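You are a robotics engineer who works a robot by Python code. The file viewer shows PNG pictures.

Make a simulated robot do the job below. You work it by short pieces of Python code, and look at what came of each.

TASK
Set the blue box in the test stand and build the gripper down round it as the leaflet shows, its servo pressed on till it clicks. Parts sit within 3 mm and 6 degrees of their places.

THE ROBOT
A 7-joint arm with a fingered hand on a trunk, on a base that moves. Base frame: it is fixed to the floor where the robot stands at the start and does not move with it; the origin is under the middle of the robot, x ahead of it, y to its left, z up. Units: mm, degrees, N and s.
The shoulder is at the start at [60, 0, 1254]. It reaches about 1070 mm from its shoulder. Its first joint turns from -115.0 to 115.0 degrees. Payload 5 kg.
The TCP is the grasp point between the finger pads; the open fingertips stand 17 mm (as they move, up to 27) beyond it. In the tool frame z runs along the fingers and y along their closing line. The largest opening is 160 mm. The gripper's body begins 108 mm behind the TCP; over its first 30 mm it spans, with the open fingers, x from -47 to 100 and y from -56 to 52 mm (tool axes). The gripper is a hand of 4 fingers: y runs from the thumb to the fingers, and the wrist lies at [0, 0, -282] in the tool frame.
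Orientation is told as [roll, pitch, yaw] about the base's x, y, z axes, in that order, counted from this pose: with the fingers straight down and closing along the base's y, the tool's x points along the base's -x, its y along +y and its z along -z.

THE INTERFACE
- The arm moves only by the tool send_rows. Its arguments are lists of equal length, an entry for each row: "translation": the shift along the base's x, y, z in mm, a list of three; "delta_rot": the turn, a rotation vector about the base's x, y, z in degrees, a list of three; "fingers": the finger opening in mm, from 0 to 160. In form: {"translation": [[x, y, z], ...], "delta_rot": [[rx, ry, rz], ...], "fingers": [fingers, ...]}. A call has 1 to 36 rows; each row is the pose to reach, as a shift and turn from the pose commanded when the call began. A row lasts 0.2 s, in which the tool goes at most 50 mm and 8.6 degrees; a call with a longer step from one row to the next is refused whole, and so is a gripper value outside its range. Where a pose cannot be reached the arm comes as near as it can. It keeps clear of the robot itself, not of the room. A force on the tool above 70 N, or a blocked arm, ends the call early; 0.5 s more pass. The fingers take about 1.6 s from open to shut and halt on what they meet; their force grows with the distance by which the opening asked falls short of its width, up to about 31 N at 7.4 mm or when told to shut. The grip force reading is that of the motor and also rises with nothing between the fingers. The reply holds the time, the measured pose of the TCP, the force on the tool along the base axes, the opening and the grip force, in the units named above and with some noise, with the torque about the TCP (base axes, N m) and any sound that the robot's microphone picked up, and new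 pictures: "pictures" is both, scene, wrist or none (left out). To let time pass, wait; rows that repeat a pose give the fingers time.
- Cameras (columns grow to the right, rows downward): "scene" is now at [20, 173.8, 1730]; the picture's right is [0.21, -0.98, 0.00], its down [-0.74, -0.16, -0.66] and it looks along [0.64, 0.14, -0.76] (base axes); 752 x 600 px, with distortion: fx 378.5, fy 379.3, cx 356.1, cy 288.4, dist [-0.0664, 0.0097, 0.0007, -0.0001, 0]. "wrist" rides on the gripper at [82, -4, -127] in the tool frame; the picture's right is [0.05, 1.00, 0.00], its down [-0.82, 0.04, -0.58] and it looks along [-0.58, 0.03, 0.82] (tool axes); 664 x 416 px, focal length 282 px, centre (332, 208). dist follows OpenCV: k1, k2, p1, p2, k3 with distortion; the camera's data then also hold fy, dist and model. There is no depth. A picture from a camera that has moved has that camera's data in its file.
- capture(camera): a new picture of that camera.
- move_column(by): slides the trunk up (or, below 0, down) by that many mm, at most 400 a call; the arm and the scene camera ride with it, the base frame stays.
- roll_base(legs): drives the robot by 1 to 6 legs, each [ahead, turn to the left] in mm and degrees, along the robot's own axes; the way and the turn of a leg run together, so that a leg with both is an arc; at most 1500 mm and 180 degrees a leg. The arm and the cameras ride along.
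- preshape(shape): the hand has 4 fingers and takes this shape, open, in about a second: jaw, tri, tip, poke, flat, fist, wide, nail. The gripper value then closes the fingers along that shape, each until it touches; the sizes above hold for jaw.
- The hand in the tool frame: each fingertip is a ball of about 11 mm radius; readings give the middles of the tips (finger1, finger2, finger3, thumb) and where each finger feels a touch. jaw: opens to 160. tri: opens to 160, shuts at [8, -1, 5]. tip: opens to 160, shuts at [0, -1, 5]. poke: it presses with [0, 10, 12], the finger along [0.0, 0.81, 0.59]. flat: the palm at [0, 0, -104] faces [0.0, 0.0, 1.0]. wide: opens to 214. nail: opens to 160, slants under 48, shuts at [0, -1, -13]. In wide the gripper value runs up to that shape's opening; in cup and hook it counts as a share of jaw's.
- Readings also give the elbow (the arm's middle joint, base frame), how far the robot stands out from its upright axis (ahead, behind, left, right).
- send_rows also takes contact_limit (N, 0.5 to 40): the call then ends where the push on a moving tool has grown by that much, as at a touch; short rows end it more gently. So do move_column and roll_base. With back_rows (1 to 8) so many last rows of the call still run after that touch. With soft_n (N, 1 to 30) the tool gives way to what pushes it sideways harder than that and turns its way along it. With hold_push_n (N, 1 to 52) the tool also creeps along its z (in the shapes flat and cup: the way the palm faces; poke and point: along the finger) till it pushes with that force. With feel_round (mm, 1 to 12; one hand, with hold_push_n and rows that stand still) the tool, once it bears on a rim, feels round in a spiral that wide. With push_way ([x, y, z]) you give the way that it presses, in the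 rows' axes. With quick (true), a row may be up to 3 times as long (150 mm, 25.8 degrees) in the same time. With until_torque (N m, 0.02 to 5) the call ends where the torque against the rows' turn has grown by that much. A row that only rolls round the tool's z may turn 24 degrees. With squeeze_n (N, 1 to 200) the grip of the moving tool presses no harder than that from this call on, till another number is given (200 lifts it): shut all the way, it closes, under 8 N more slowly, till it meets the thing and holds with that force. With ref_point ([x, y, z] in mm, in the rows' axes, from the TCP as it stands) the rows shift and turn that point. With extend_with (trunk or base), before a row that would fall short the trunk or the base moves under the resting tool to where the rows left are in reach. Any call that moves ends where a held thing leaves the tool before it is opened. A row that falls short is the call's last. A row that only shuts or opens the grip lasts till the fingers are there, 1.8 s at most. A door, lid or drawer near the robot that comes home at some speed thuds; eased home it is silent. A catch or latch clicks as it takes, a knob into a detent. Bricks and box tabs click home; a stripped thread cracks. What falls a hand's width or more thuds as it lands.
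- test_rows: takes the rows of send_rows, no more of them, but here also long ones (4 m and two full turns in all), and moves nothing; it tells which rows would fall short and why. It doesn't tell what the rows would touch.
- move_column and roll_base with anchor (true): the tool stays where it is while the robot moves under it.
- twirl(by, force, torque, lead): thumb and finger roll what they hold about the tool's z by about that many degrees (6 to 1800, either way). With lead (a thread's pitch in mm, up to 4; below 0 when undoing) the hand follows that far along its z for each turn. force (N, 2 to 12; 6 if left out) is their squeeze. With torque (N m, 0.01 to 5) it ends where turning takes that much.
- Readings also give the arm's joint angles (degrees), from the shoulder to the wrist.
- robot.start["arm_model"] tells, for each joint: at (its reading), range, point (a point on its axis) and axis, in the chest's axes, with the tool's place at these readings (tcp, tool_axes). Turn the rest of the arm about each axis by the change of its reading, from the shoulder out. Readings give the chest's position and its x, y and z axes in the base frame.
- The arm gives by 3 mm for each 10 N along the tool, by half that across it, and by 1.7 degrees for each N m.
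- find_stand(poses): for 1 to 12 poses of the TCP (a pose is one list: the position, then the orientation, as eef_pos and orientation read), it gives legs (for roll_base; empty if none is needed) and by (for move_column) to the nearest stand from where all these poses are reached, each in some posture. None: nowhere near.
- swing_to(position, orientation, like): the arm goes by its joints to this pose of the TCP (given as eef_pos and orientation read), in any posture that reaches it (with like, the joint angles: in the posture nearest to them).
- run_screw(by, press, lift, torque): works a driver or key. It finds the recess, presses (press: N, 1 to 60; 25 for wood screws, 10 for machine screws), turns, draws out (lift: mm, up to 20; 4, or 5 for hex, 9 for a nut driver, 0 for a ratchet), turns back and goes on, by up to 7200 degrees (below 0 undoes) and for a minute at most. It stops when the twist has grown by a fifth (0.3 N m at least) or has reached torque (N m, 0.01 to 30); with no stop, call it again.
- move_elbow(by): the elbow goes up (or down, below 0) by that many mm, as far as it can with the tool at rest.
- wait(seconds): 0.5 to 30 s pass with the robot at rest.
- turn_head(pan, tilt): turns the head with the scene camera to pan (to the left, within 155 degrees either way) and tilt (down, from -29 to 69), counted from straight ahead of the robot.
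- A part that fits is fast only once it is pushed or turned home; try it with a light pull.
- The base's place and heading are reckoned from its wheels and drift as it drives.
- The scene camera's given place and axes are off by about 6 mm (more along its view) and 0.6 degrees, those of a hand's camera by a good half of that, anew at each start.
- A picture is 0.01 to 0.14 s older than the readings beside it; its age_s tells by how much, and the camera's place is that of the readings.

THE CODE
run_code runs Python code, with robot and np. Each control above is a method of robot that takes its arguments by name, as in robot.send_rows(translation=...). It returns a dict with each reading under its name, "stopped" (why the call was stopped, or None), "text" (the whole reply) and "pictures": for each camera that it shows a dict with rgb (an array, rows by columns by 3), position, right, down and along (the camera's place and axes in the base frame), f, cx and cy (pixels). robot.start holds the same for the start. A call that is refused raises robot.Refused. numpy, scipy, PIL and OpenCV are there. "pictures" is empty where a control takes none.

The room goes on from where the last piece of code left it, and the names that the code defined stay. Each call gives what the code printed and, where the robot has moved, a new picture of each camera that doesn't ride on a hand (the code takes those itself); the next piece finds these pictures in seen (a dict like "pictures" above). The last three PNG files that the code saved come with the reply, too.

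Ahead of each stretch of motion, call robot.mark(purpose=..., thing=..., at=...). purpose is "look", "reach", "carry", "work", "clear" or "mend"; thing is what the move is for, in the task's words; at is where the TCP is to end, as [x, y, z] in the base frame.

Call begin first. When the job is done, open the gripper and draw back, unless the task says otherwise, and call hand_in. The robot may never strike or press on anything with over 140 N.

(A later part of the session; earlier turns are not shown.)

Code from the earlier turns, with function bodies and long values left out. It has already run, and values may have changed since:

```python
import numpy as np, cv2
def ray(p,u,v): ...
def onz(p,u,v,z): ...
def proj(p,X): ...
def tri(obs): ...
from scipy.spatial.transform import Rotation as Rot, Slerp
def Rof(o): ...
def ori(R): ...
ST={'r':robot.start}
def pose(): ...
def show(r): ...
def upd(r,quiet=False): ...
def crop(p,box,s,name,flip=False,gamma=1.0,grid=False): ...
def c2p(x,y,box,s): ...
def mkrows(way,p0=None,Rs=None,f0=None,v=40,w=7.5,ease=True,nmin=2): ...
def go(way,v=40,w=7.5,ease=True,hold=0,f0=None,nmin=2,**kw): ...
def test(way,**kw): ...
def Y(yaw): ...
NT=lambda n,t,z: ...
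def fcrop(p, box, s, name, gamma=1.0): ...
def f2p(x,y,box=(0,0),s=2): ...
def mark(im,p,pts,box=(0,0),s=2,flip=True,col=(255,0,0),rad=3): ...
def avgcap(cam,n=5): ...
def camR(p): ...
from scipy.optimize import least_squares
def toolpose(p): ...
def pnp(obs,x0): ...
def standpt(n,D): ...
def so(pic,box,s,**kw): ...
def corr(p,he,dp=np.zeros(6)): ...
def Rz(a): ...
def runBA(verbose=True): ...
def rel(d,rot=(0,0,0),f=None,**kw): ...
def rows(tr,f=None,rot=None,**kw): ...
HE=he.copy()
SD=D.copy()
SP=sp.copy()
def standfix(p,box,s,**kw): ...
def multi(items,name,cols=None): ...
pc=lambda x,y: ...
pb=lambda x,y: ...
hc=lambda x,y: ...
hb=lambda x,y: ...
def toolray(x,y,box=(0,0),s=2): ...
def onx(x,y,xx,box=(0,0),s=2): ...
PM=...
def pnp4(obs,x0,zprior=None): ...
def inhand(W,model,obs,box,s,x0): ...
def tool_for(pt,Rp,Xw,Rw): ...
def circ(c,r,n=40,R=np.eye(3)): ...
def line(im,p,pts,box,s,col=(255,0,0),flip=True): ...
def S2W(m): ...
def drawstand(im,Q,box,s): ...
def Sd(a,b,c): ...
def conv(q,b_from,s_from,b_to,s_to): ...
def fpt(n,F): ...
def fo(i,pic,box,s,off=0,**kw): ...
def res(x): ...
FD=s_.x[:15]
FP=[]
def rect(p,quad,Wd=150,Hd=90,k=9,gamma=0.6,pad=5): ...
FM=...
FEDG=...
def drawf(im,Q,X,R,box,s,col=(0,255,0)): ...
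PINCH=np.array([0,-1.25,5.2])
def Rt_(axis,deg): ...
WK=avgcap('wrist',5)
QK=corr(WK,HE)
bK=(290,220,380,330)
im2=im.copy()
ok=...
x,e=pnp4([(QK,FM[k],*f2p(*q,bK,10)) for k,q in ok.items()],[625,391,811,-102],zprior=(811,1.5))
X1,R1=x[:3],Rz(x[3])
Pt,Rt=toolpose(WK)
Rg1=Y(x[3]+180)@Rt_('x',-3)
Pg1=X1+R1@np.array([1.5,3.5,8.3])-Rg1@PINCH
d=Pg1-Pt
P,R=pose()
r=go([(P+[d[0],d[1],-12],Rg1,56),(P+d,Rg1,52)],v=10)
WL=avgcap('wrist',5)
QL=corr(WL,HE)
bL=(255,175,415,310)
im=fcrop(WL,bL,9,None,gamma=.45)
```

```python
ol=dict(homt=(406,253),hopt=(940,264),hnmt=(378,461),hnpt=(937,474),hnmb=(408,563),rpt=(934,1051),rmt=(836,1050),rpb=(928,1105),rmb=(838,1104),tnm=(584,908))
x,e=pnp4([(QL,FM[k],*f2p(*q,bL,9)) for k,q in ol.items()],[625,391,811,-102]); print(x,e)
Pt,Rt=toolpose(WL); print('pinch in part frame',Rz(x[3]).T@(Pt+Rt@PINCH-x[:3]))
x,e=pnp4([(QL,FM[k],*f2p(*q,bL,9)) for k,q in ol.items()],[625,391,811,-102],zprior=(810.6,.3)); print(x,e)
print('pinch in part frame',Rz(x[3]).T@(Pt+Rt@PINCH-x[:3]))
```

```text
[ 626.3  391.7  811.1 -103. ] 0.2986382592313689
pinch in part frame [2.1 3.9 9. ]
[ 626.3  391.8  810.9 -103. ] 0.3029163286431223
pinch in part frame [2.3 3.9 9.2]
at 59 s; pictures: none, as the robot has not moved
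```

```python
d=Rz(x[3])@np.array([-0.7,-0.2,-1.2])
r=rows([d,d],f=[42,42],squeeze_n=5)
r=rows([[0,0,0]],f=[0],squeeze_n=5); print(r['fingertips'],r.get('touch'))
WM=avgcap('wrist',4); fcrop(WM,bL,9,'b.png',gamma=.45)
```

```text
t 59.7 pos [629.4, 389.7, 825.1] ori [2.9, 0.3, 77.4] F [0.3, 0.4, -0.6] M [-0.02, -0.04, -0.01] w 42.1 gf 0.0 stop None
t 61.0 pos [629.4, 389.7, 825.0] ori [2.9, 0.3, 77.4] F [0.4, 0.9, 1.2] M [-0.01, 0.0, 0.01] w 28.1 gf 5.6 stop None
[[30.2, 114.7, -6.6], [0.2, 24.0, 6.7], [-30.4, 113.2, -6.2], [0.2, -27.6, 3.3]] [None, [-0.3, 16.2, 6.3], None, [0.0, -17.5, 4.3]]
at 61 s; pictures: scene, b.png
```

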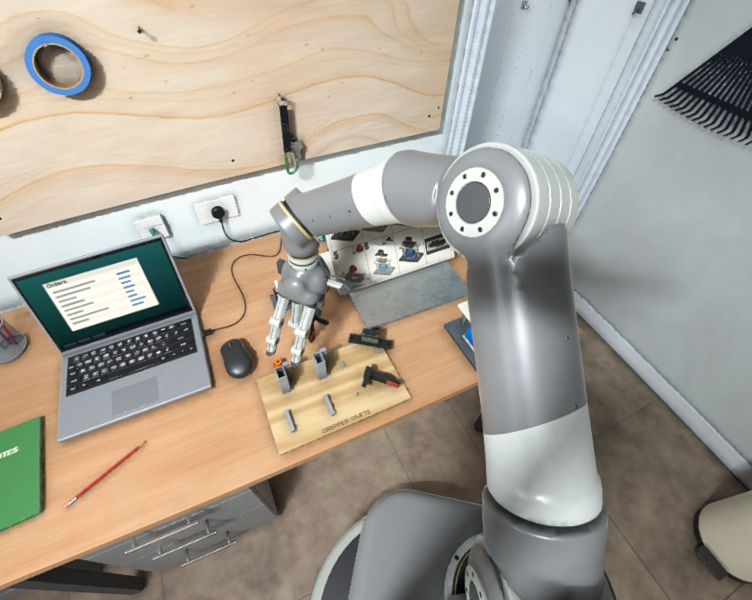

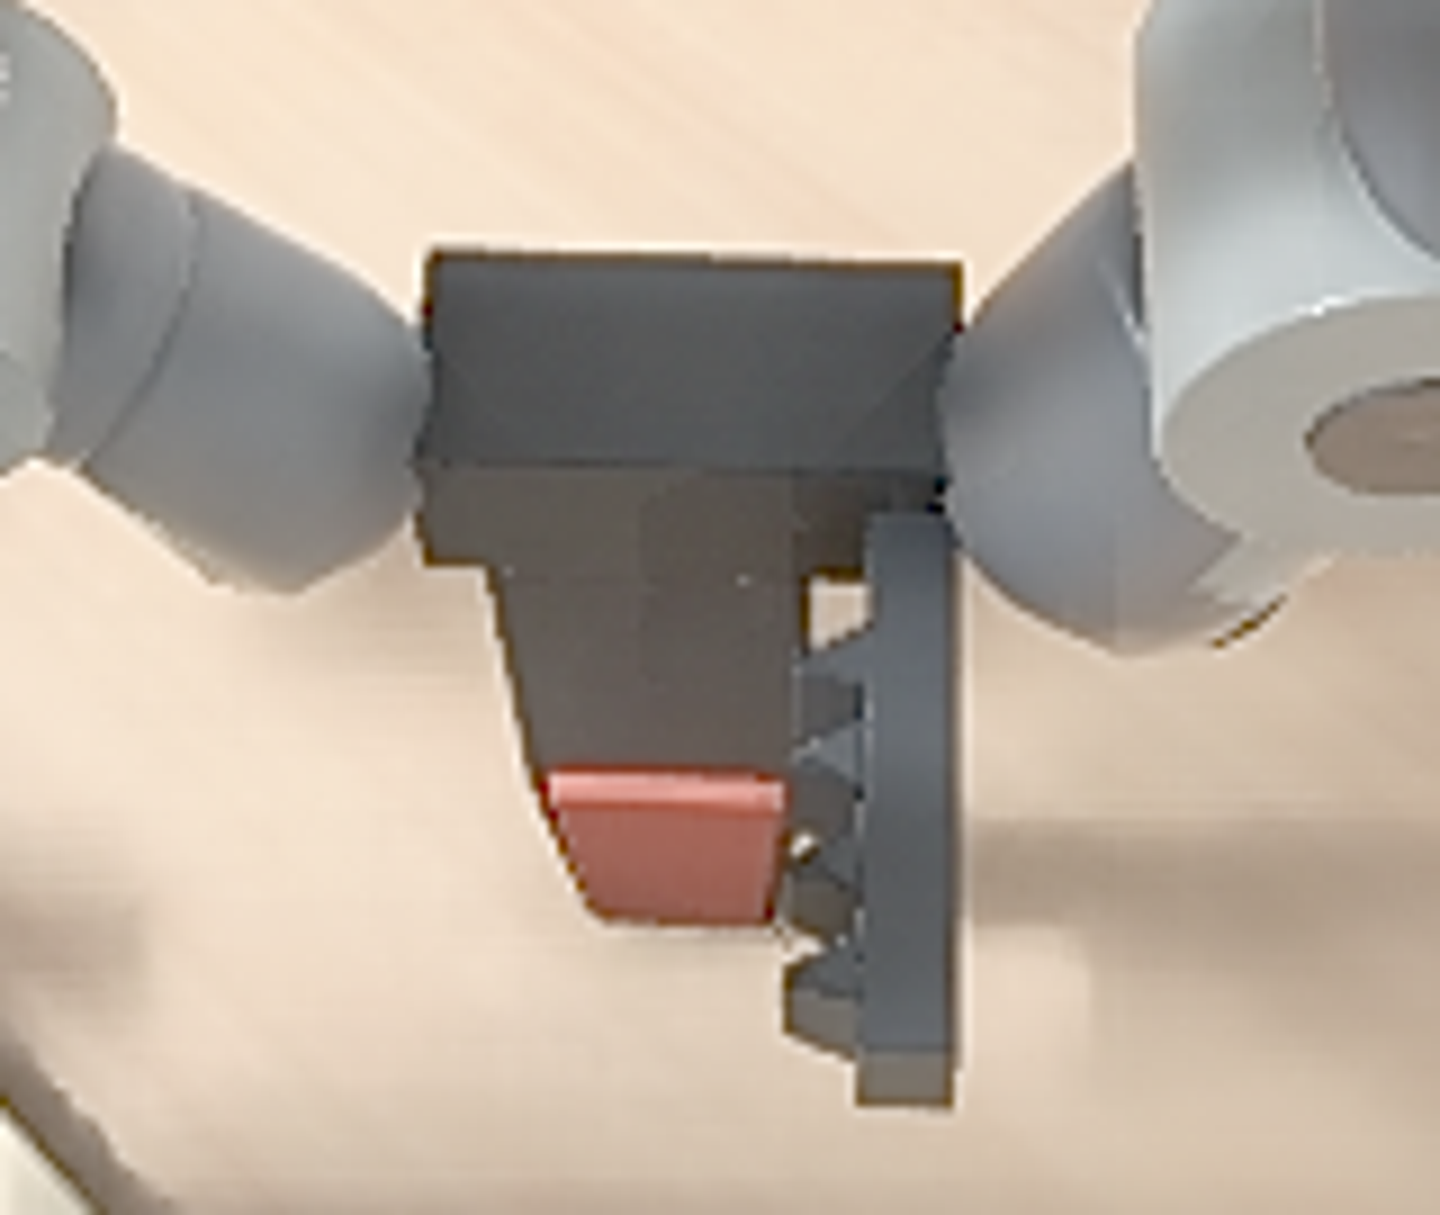

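```python
robot.mark(purpose='carry',thing='gripper finger',at=[724,12,845])
r=rows([[0,0,4],[0,0,12],[0,0,26],[0,0,44],[0,0,58],[0,0,64]]); print(r['fingertips'],r.get('touch'))
WN=avgcap('wrist',4); fcrop(WN,bL,9,'b.png',gamma=.45)
```

```text
t 62.8 pos [628.4, 388.8, 886.7] ori [2.9, 0.3, 77.4] F [0.1, -0.1, -1.0] M [0.02, -0.01, 0.01] w 29.0 gf 5.0 stop None
[[29.9, 101.1, 2.5], [0.2, 24.0, 6.7], [-29.9, 101.3, 2.0], [-0.5, -29.5, 3.8]] [None, [0.0, 16.0, 6.6], None, [-0.1, -18.6, 4.9]]
at 63 s; pictures: scene, b.png
```

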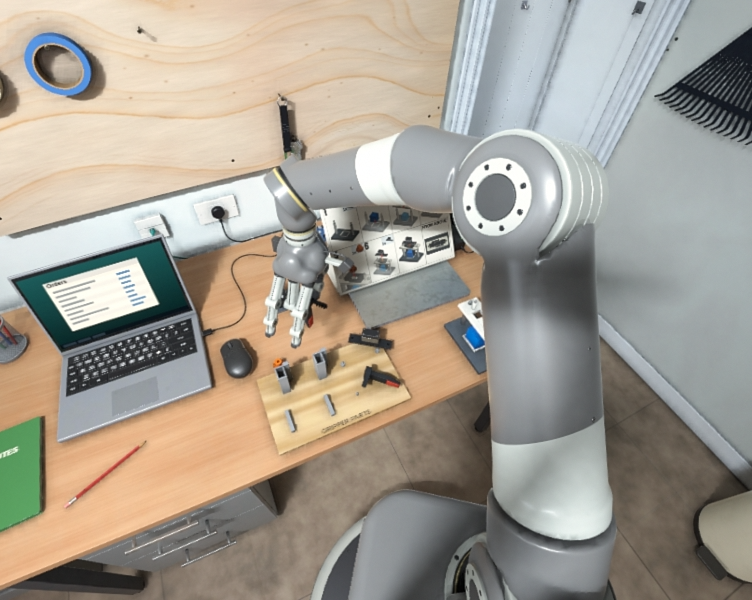

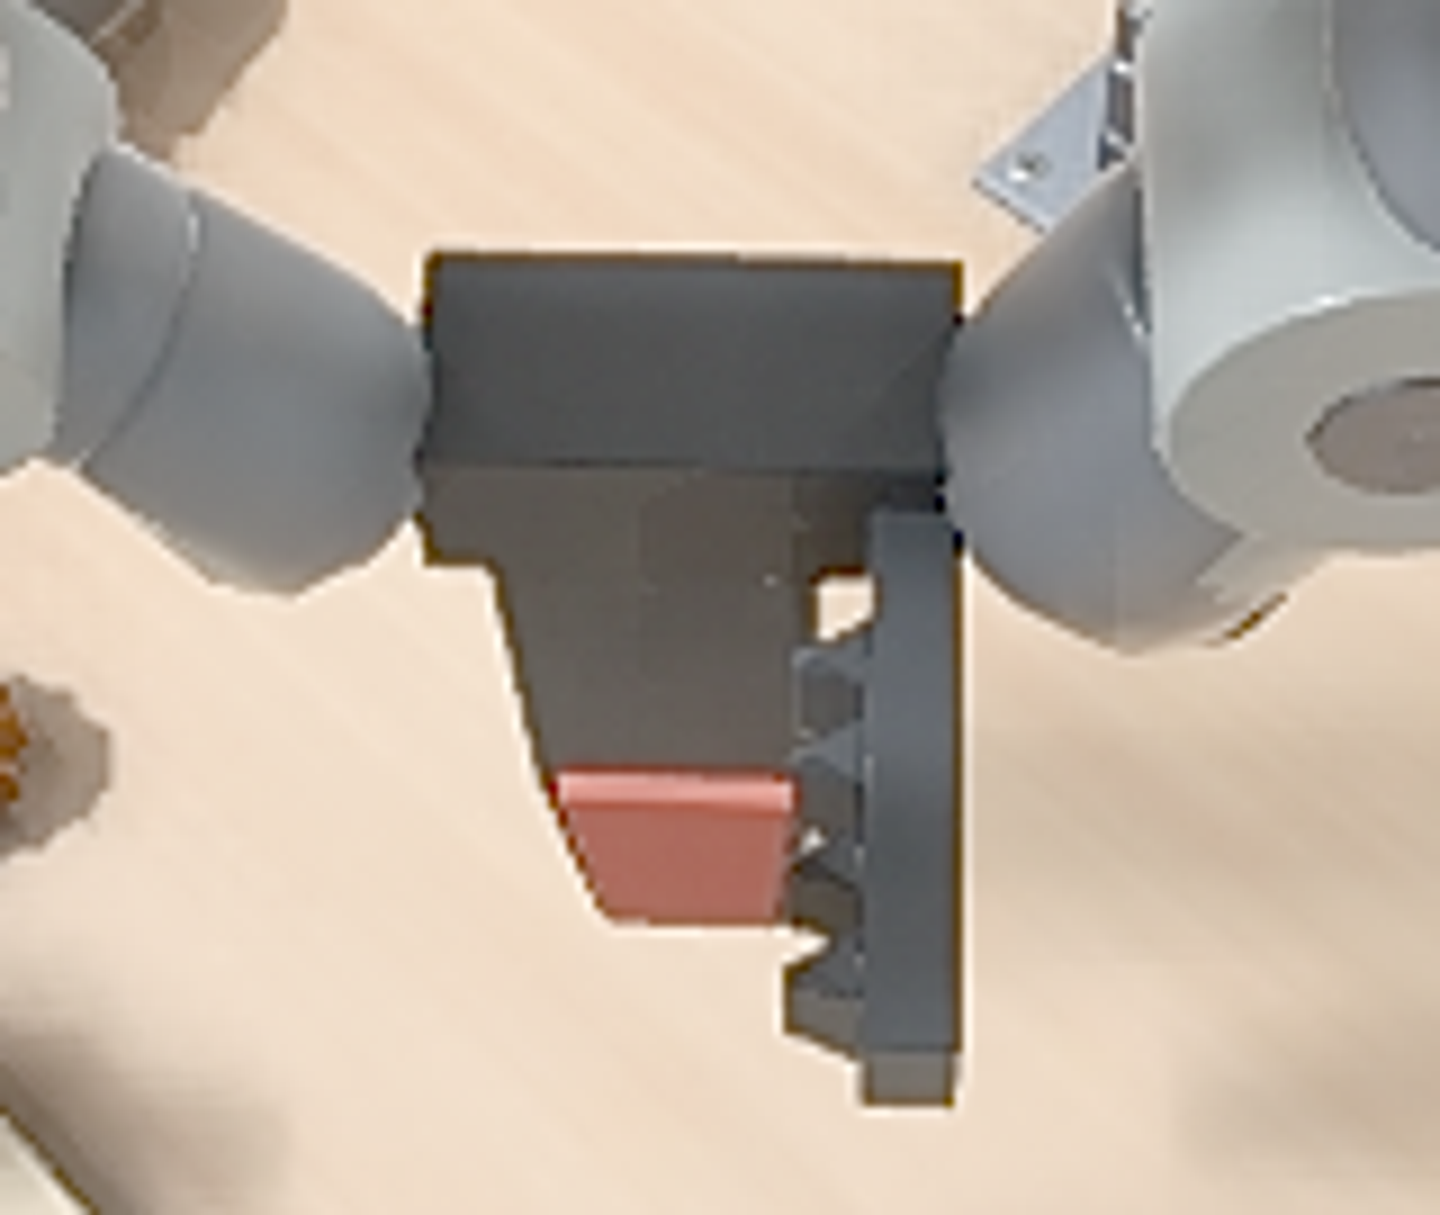

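```python
on=dict(homt=(427,253),hopt=(962,263),hnmb=(427,563),rpt=(958,1051),rmt=(861,1050),rpb=(953,1105),rmb=(863,1104),tnm=(604,914),tnp=(783,921))
ptF,RF=inhand(WN,FM,on,bL,9,([-2,2,14],np.diag([1.,-1,-1])))
ZPL=SD[6]+8   # plate top over the stand
Pg,Rg=tool_for(ptF,RF,S2W([28,0,ZPL+67+12]),Rz(SP[3]+180)); print(Pg,ori(Rg))
P,R=pose()
r=go([([640,330,930],Y(72)@Rt_('x',-3),0),([680,140,955],Y(50)@Rt_('x',-3),0),(Pg+[-8,12,25],Rg,0),(Pg,Rg,0)],v=32)
WO=avgcap('wrist',5); fcrop(WO,(0,0,664,416),2,'a.png',gamma=.9); bO=(250,185,420,416); fcrop(WO,bO,6,'b.png',gamma=.7)
```

```text
world [629.  391.1 873.1] [   0.1   -0.  -102.9] rms 0.33 tool [-2.2  0.8 14.3]
[723.6  12.7 922.8] [ 3.1  0.3 37.3]
t 66.3 pos [721.0, 15.4, 924.9] ori [3.2, 0.2, 37.4] F [0.0, 0.5, 0.6] M [0.01, 0.0, 0.0] w 29.0 gf 5.2 stop None
at 66 s; pictures: scene, a.png, b.png
```

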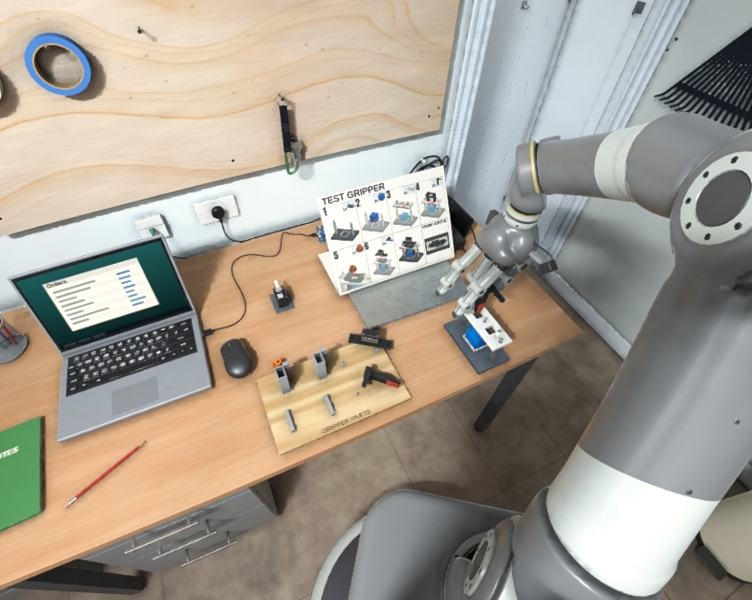

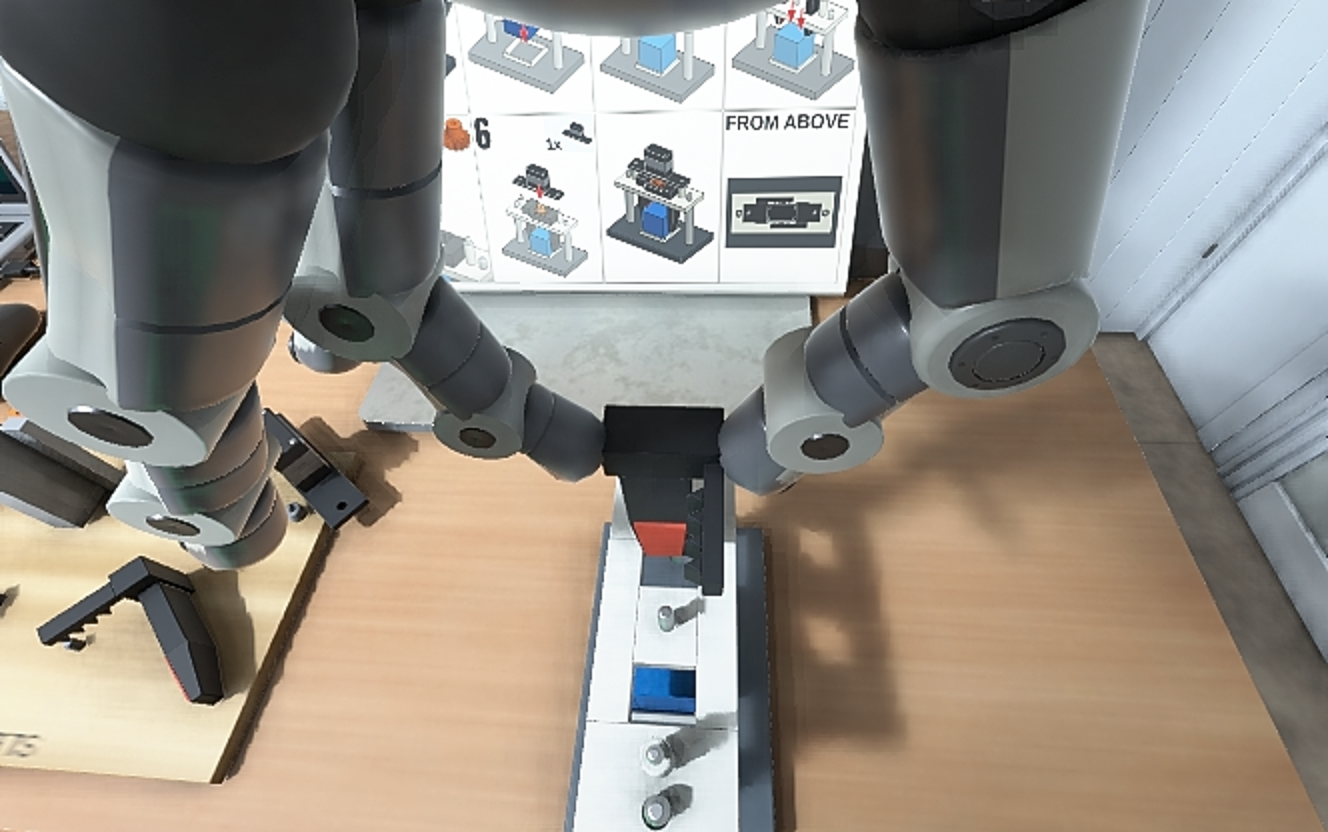

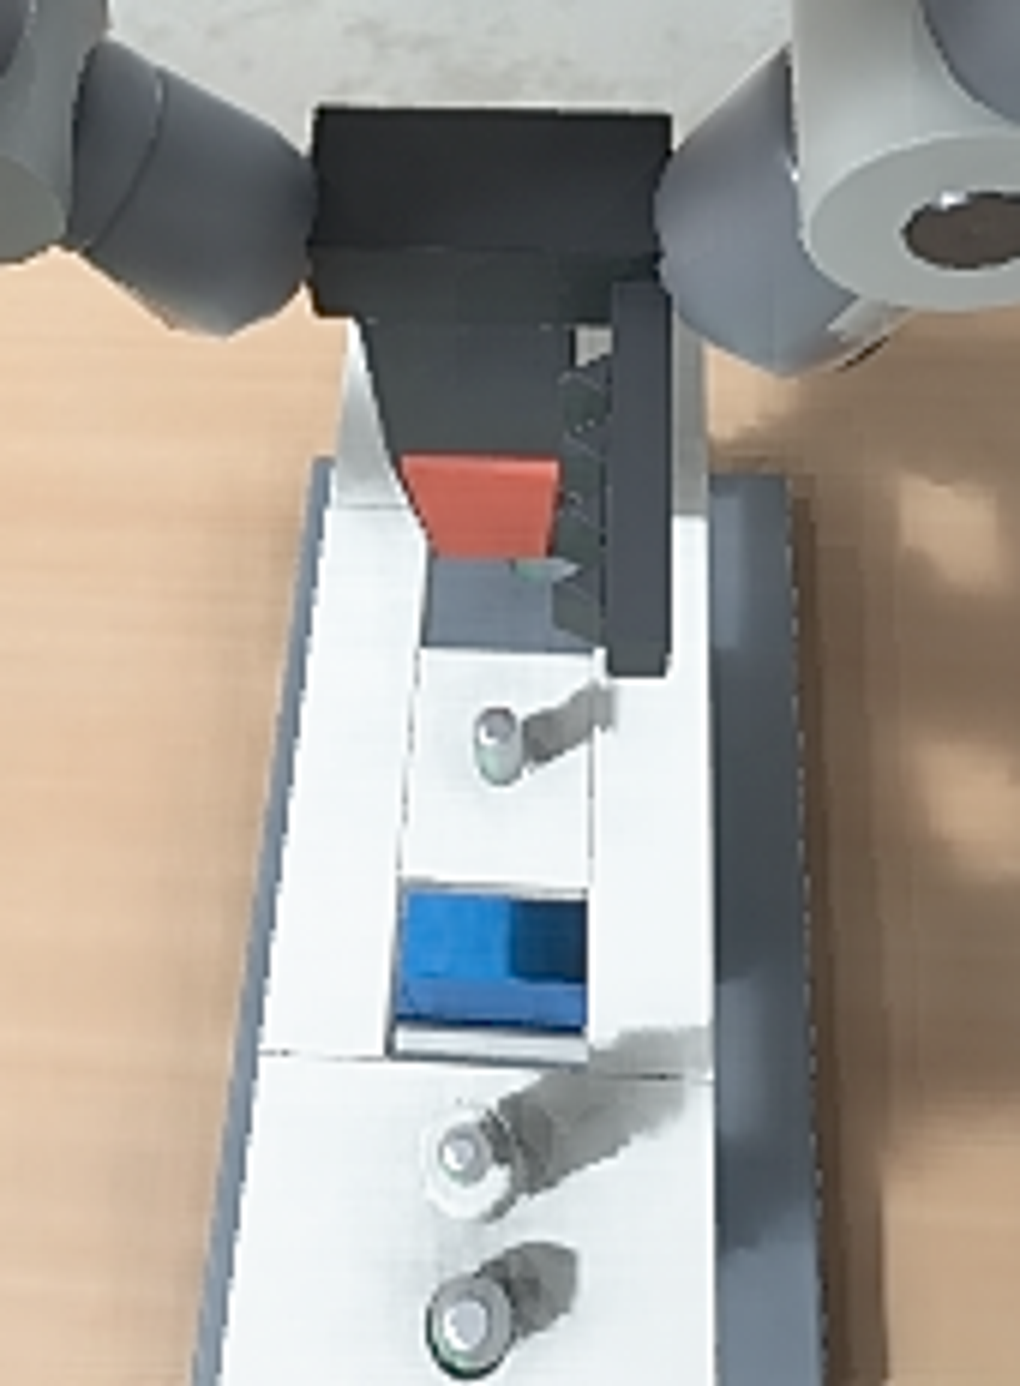

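```python
PM.update(seNL=(-34.5,26,0),seNR=(-34.5,-26,0),seFL=(34.5,26,0),seFR=(34.5,-26,0),postN=(-SD[4],0,SD[5]-ZPL),postF=(SD[4],0,SD[5]-ZPL),pinN=(-44.3,0,27),pinF=(44.3,0,27))
def platefix(p,box,s,**kw):
    ob=[(S2W(np.array(PM[n],float)+[0,0,ZPL]),f2p(*q,box,s)) for n,q in kw.items()]
    def res(d):
        Q=corr(p,HE,d)
        return np.r_[np.concatenate([(proj(Q,X)[0]-uv)/0.35 for X,uv in ob]),d/np.array([3,3,2,.15,.15,.4])]
    s_=least_squares(res,np.zeros(6)); print('dp',s_.x.round(2).tolist(),'res',(s_.fun[:-6]*.35).round(1).tolist())
    return corr(p,HE,s_.x),s_.x
def W2S(X): return (np.array(X)-SP[:3])@Rz(SP[3])
def held(p,d,pt,Rp):
    Pt,Rt=toolpose(p); Rd=Rot.from_rotvec(d[3:],degrees=True).as_matrix(); Pt=Pt+d[:3]; Rt=Rd@Rt
    X=Pt+Rt@pt; R=Rt@Rp
    print('held in stand frame',W2S(X)-[0,0,ZPL],Rot.from_matrix(Rz(-SP[3])@R).as_euler('xyz',degrees=True))
    return X,R
QO,d=platefix(WO,bO,6,wF_NL=(420,647),wF_NR=(594,651),wN_FL=(402,880),wN_FR=(592,887),wN_NL=(386,1056),wN_NR=(589,1066),seNL=(259,1051),seNR=(713,1081),seFL=(329,505),seFR=(707,515),pinC=(494,725),pinN=(458,1154),postN=(466,1322))
oo=dict(homt=(315,106),hopt=(672,114),hnmb=(315,315),rpb=(666,677),rmb=(606,676),tnm=(433,553),tnp=(552,557))
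pt2,R2=inhand(WO,FM,oo,bO,6,([-2,2,14],np.diag([1.,-1,-1])))
X,R=held(WO,d,ptF,RF); X,R=held(WO,d,pt2,R2)
print('tip',W2S(X+R@np.array([FD[13],0,-FD[11]]))-[0,0,ZPL])
```

```text
dp [0.43, -1.77, 1.53, 0.06, 0.09, 0.1] res [-0.2, 0.4, -0.1, -0.1, 0.0, 0.4, 0.5, -0.1, -0.1, -0.9, 0.8, -1.2, -0.8, -0.5, 0.4, -0.0, -0.2, 1.0, 0.6, 0.6, -0.2, -0.8, -0.8, 1.3, 0.4, -0.1]
world [722.8  17.9 909.7] [  -0.2   -0.3 -142.9] rms 0.34 tool [-2.   0.8 13.8]
held in stand frame [27.8  1.5 81.2] [  -0.3    0.  -179.7]
held in stand frame [27.6  1.4 81.7] [  -0.3   -0.4 -179.8]
tip [21.7  1.7 14.5]
at 66 s; pictures: none, as the robot has not moved
```

```python
d=Sd(0.5,-1.5,0)
r=rows([d+[0,0,-z] for z in (4,9,14,19,24,29,34,39,44,47)],contact_limit=2.5)
WP=avgcap('wrist',5); bP=(250,185,420,416); fcrop(WP,bP,6,'b.png',gamma=.7)
```

```text
t 68.8 pos [725.5, 11.1, 878.3] ori [3.2, 0.2, 37.4] F [-0.4, -0.4, -0.4] M [-0.03, 0.06, -0.03] w 30.9 gf 5.2 stop None
at 69 s; pictures: scene, b.png
```

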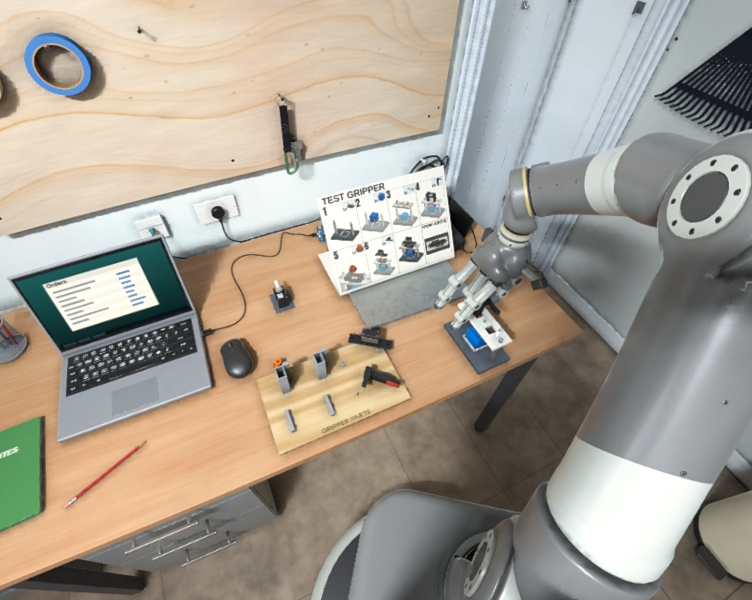

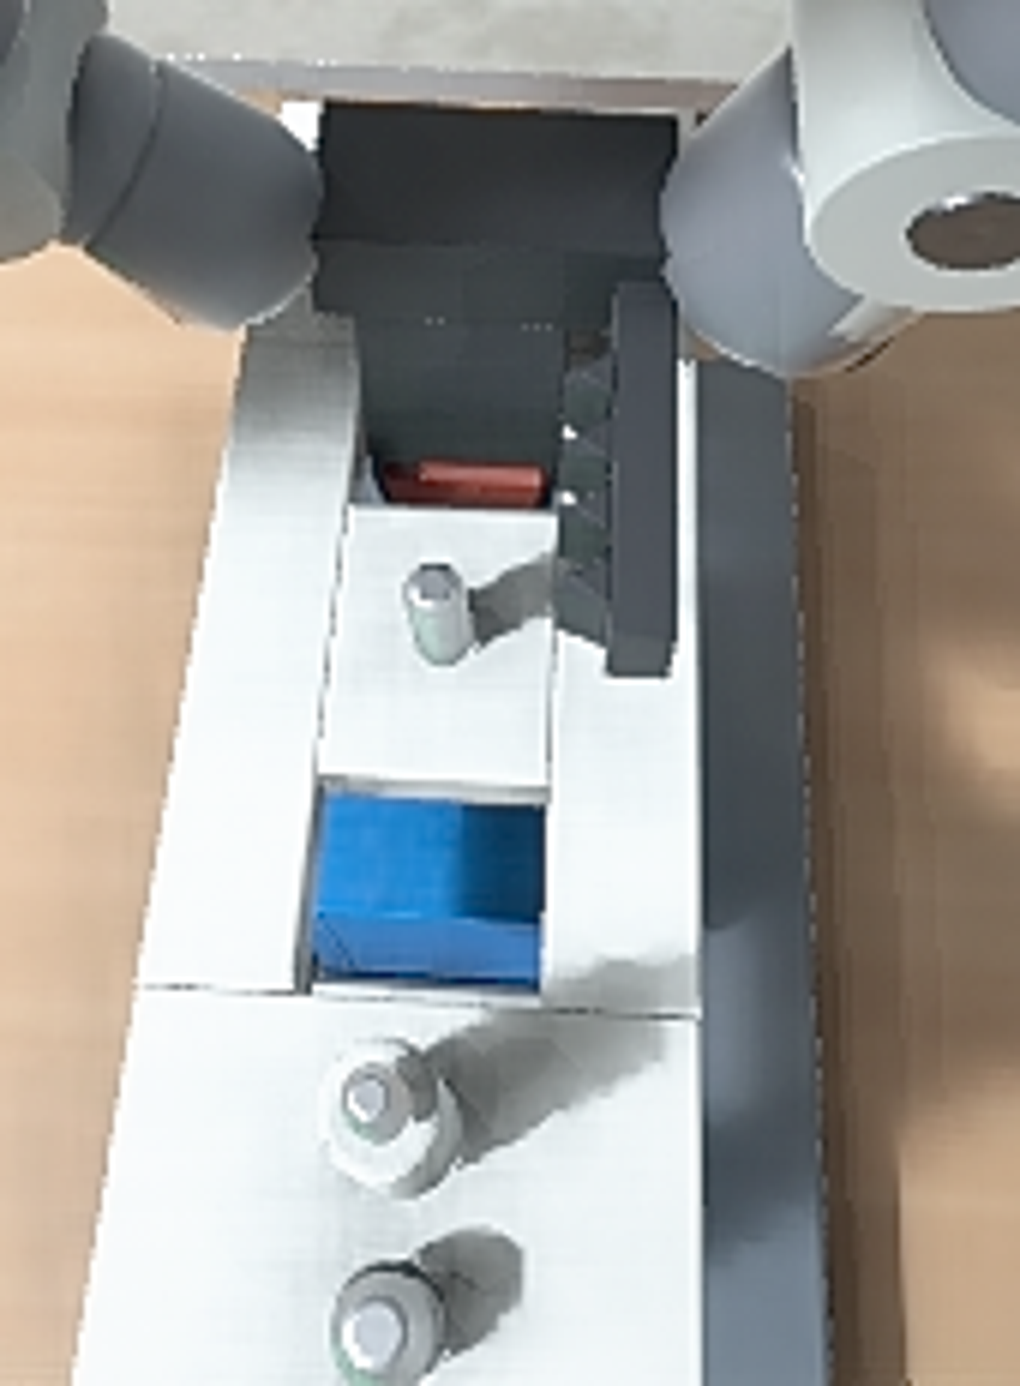

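```python
PM.update({k:(np.sign(v[0])*(35 if abs(v[0])>30 else 14.5),v[1],0) for k,v in PM.items() if k[0]=='w' or k[:2]=='se'})
QP,d=platefix(WP,bP,6,wF_NL=(349,505),wF_NR=(557,513),wN_FL=(315,775),wN_FR=(549,787),wN_NL=(294,991),wN_NR=(543,1007),seNL=(137,985),seNR=(698,1018),pinC=(432,583),pinN=(366,1095),postN=(374,1334))
op=dict(homt=(322,100),hopt=(680,115),hnmb=(313,310),rpb=(669,675),rmb=(607,673),rpt=(676,642))
Q=QP; x,e=pnp([(QP,FM[k],*f2p(*q,bP,6)) for k,q in op.items()]+[(QP,(5.5,-10.6,-42),*f2p(381,464,bP,6))][:0],np.r_[S2W([28,0,ZPL+35]),0,0,-143]); 
print(W2S(x[:3])-[0,0,ZPL],Rot.from_matrix(Rz(-SP[3])@Rot.from_rotvec(x[3:],degrees=True).as_matrix()).as_euler('xyz',degrees=True),e)
X,R=held(WP,d,ptF,RF)
print(ST['r']['fingertips'],ST['r'].get('touch'))
```

```text
dp [-0.33, -2.15, -1.62, 0.04, 0.13, 0.12] res [0.1, 1.1, -0.2, 1.2, -0.4, 0.4, 0.2, 0.5, 0.5, -1.6, 0.8, -1.4, -0.2, -1.1, 0.1, -1.2, 0.1, -0.6, -0.8, 0.6, -0.0, 2.0]
[28.2 -2.  32.9] [  -3.6    0.4 -179.4] 0.3768456363923381
held in stand frame [27.8 -2.  32.4] [  -0.2   -0.  -179.7]
[[29.9, 101.1, 2.5], [-0.7, 24.2, 5.4], [-30.2, 99.6, 2.2], [0.2, -28.9, 4.1]] [None, [0.6, 15.9, 5.3], None, [-0.7, -18.9, 3.4]]
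at 69 s; pictures: none, as the robot has not moved
```

```python
d=Sd(0.5,2.2,0)
r=rows([d+[0,0,-z] for z in (1,4,7,11,15,19,22)],contact_limit=2.5)
WQ=avgcap('wrist',5); bP=(240,185,410,416); fcrop(WQ,bP,6,'b.png',gamma=.7)
```

```text
t 70.9 pos [723.7, 14.3, 858.6] ori [3.2, 0.2, 37.4] F [-0.1, -1.2, -0.6] M [-0.04, -0.02, 0.0] w 30.2 gf 5.0 stop stopped in row 7: the force on the tool changed by as much as was asked; the commanded pose now lies on the row's line, as far along as the tool got
at 71 s; pictures: scene, b.png
```

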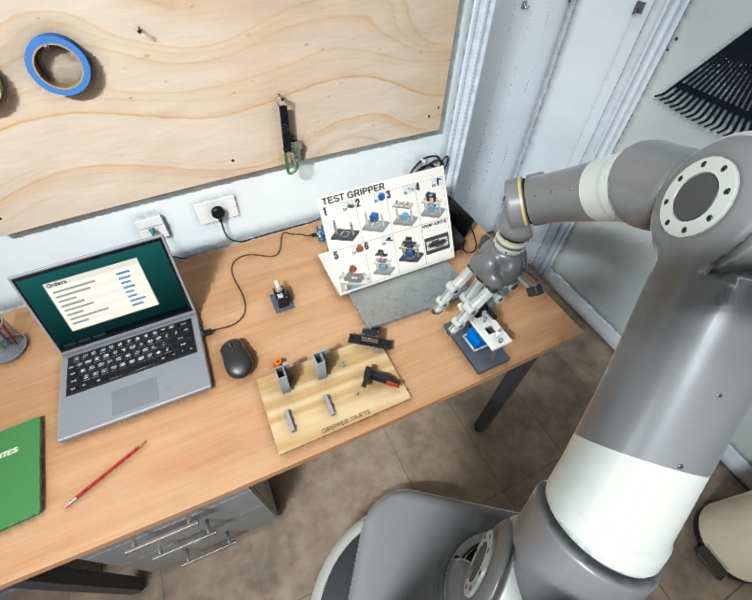

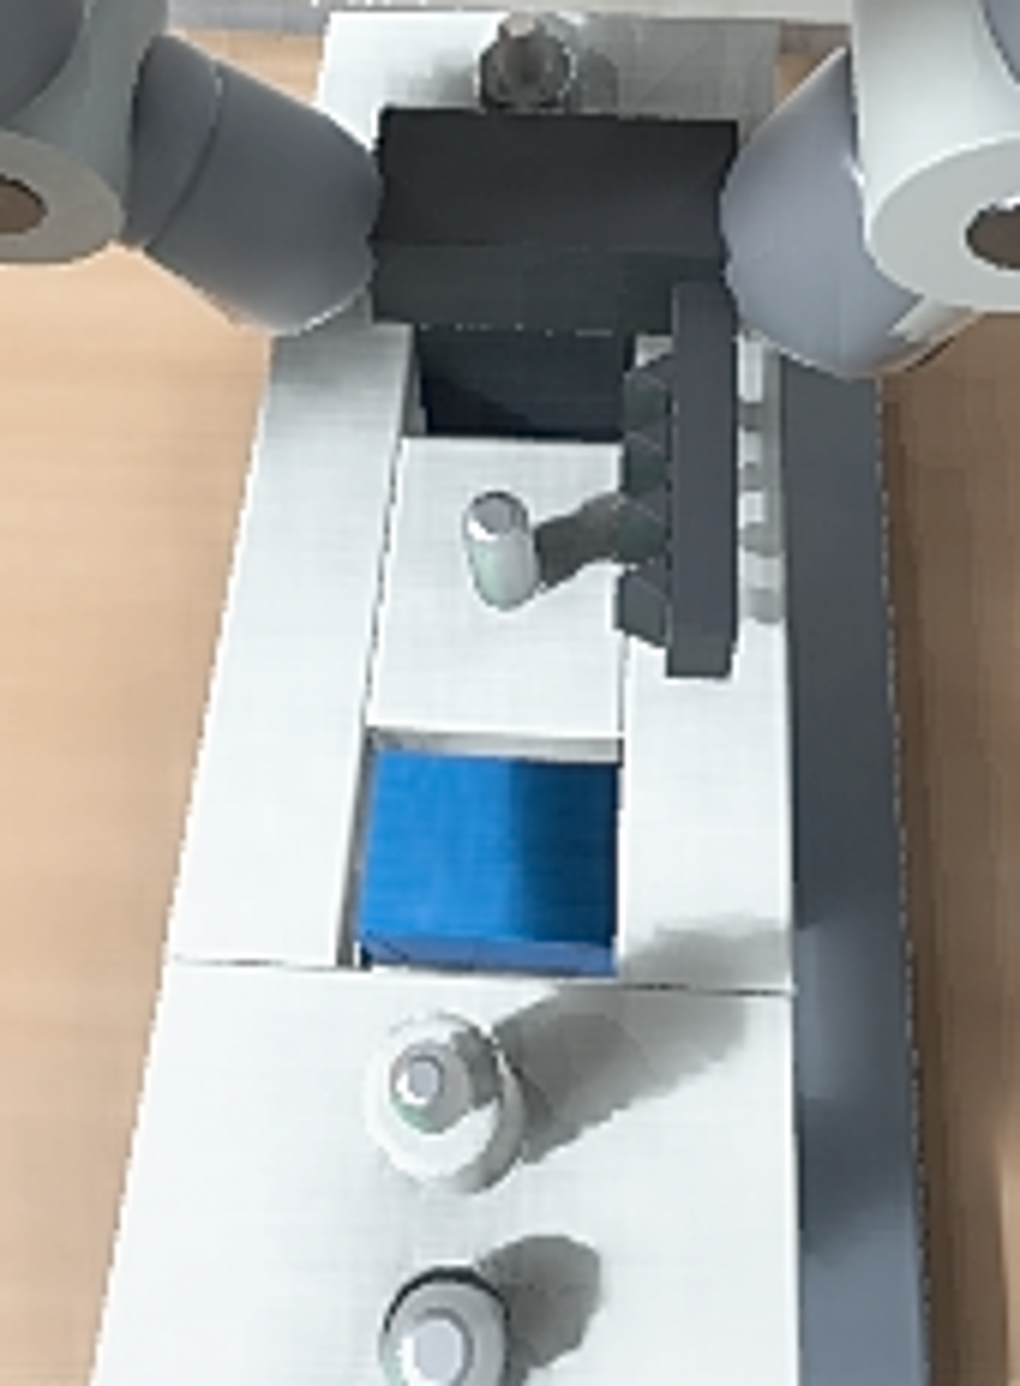

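```python
QQ,d=platefix(WQ,bP,6,wF_NL=(402,437),wF_NR=(622,445),wN_FL=(367,727),wN_FR=(622,740),wN_NL=(336,967),wN_NR=(618,984),seNL=(168,960),seNR=(793,993),cFL=(330,12),cFR=(778,22),pinC=(494,513),pinN=(419,1078),postN=(436,1352))
oq=dict(homt=(381,108),hopt=(738,121),hnmb=(373,320),rpb=(729,676),rmb=(666,675),rpt=(735,641))
def fitS(Q,model,obs,box,s,x0):
    x,e=pnp([(Q,model[k],*f2p(*q,box,s)) for k,q in obs.items()],np.r_[S2W(np.array(x0[:3])+[0,0,ZPL]),0,0,SP[3]+x0[3]])
    print('fit: stand frame',W2S(x[:3])-[0,0,ZPL],Rot.from_matrix(Rz(-SP[3])@Rot.from_rotvec(x[3:],degrees=True).as_matrix()).as_euler('xyz',degrees=True),round(e,2)); return x
x=fitS(QQ,FM,oq,bP,6,(28,0,12,-180)); X,R=held(WQ,d,ptF,RF)
print(ST['r'].get('touch'))
```

```text
dp [-0.45, -0.34, 0.37, 0.23, -0.23, 0.08] res [-0.1, 0.4, -1.6, 0.6, -0.1, -0.2, 0.1, 0.1, -0.4, -1.8, 0.9, -1.5, -0.1, -1.3, 0.6, -1.7, -0.5, 1.0, 1.4, 2.0, 0.1, -1.3, -1.2, 1.0, 0.9, 2.9]
fit: stand frame [28.3 -0.2 13.9] [  -2.9   -1.3 -179.4] 0.42
held in stand frame [28.4 -0.3 14.5] [  -0.2    0.3 -179.8]
[None, [0.2, 15.9, 6.5], None, [-0.1, -17.3, 5.5]]
at 71 s; pictures: none, as the robot has not moved
```

```python
d=Sd(-0.2,0,0)
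r=rows([d+[0,0,-z] for z in (2.5,5.5,8.5,11,13,14.5,16)],contact_limit=3.5); print(r.get('touch'))
WR=avgcap('wrist',5); fcrop(WR,bP,6,'b.png',gamma=.7)
```

```text
t 72.4 pos [722.1, 13.6, 850.0] ori [3.1, 0.2, 37.5] F [-1.6, -2.1, 0.7] M [-0.02, 0.01, -0.03] w 30.3 gf 5.0 stop stopped in row 5: the force on the tool changed by as much as was asked; the commanded pose now lies on the row's line, as far along as the tool got
[None, [-0.3, 16.7, 5.9], None, [-0.4, -18.5, 5.1]]
at 72 s; pictures: scene, b.png
```

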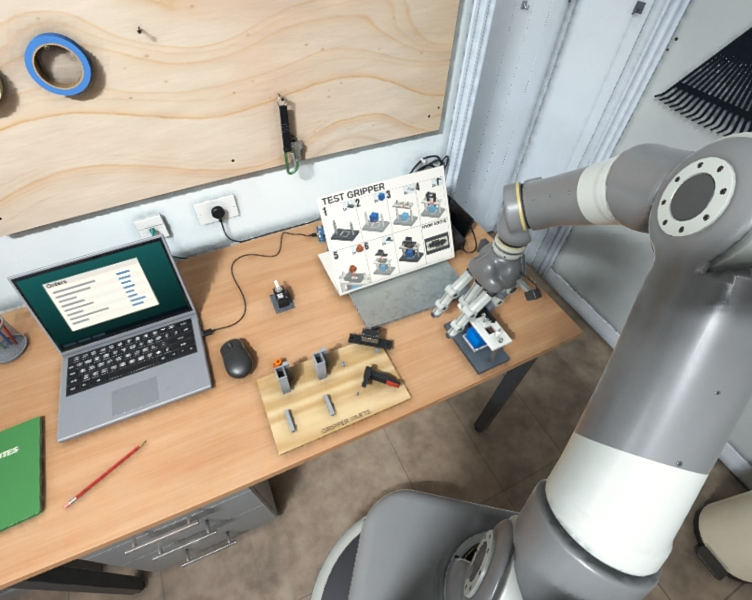

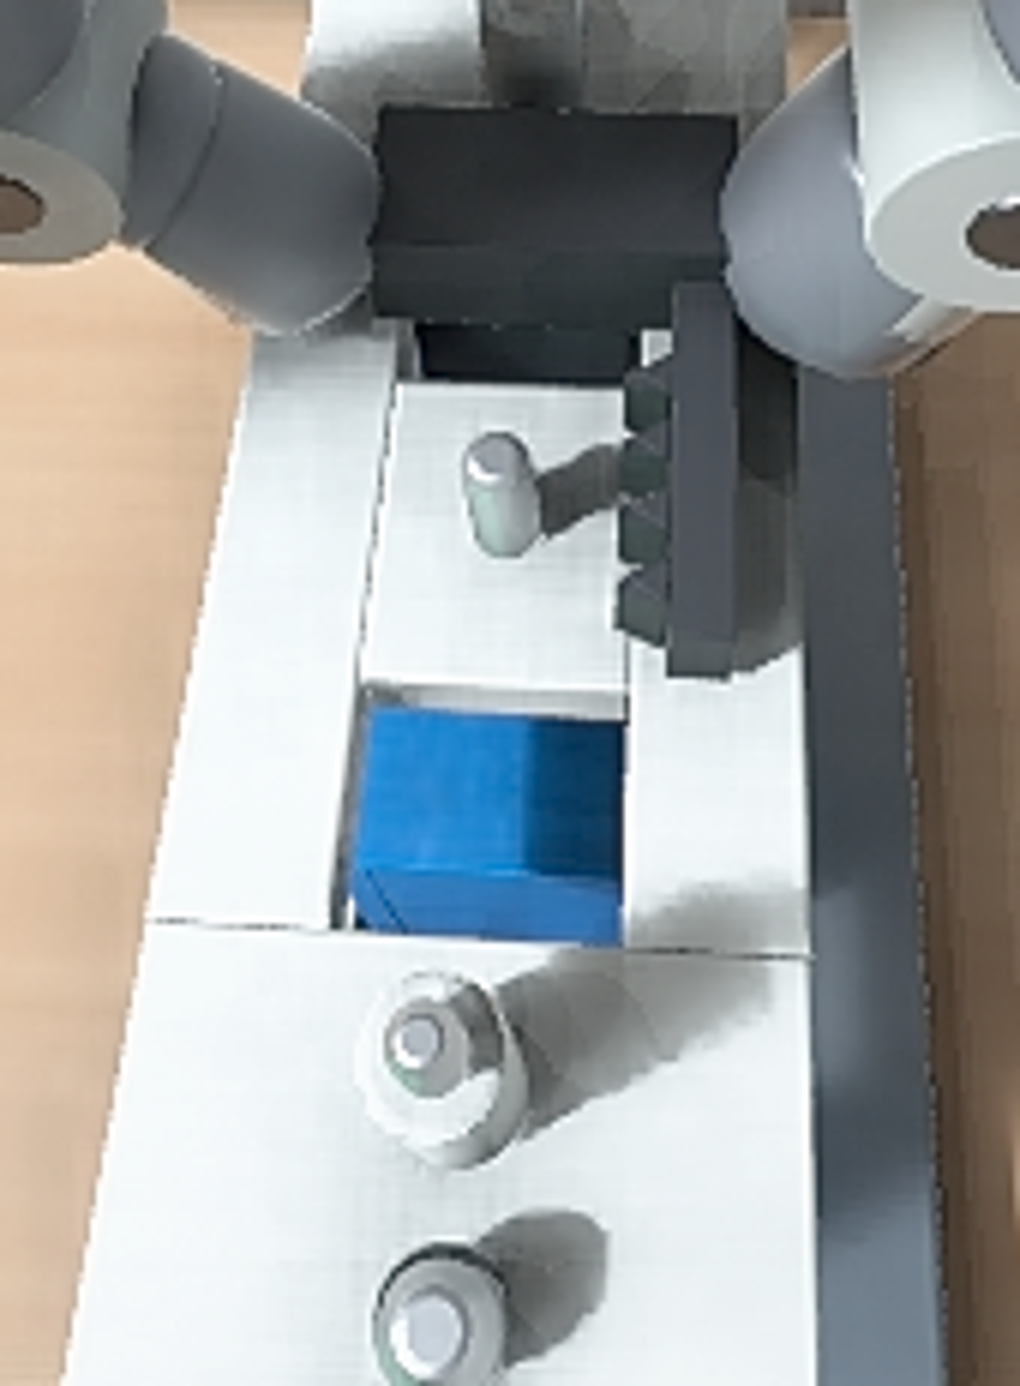

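```python
d=Sd(-1.5,-0.3,0)
r=rows([d,d+[0,0,-2],d+[0,0,-4],d+[0,0,-5.5],d+[0,0,-7]],contact_limit=3.5); print(r.get('touch'),r['fingertips'])
WS=avgcap('wrist',5); fcrop(WS,(240,150,410,381),6,'b.png',gamma=.7)
```

```text
t 73.7 pos [722.2, 13.2, 850.3] ori [3.3, 0.1, 37.5] F [0.0, 0.5, 0.7] M [0.02, -0.01, -0.02] w 30.2 gf 5.5 stop stopped in row 4: the force on the tool changed by as much as was asked; the commanded pose now lies on the row's line, as far along as the tool got
[None, [-0.4, 15.5, 7.4], None, [0.0, -17.9, 5.0]] [[29.9, 101.1, 2.5], [-0.7, 24.2, 5.4], [-30.2, 99.6, 2.2], [0.2, -28.9, 4.1]]
at 74 s; pictures: scene, b.png
```

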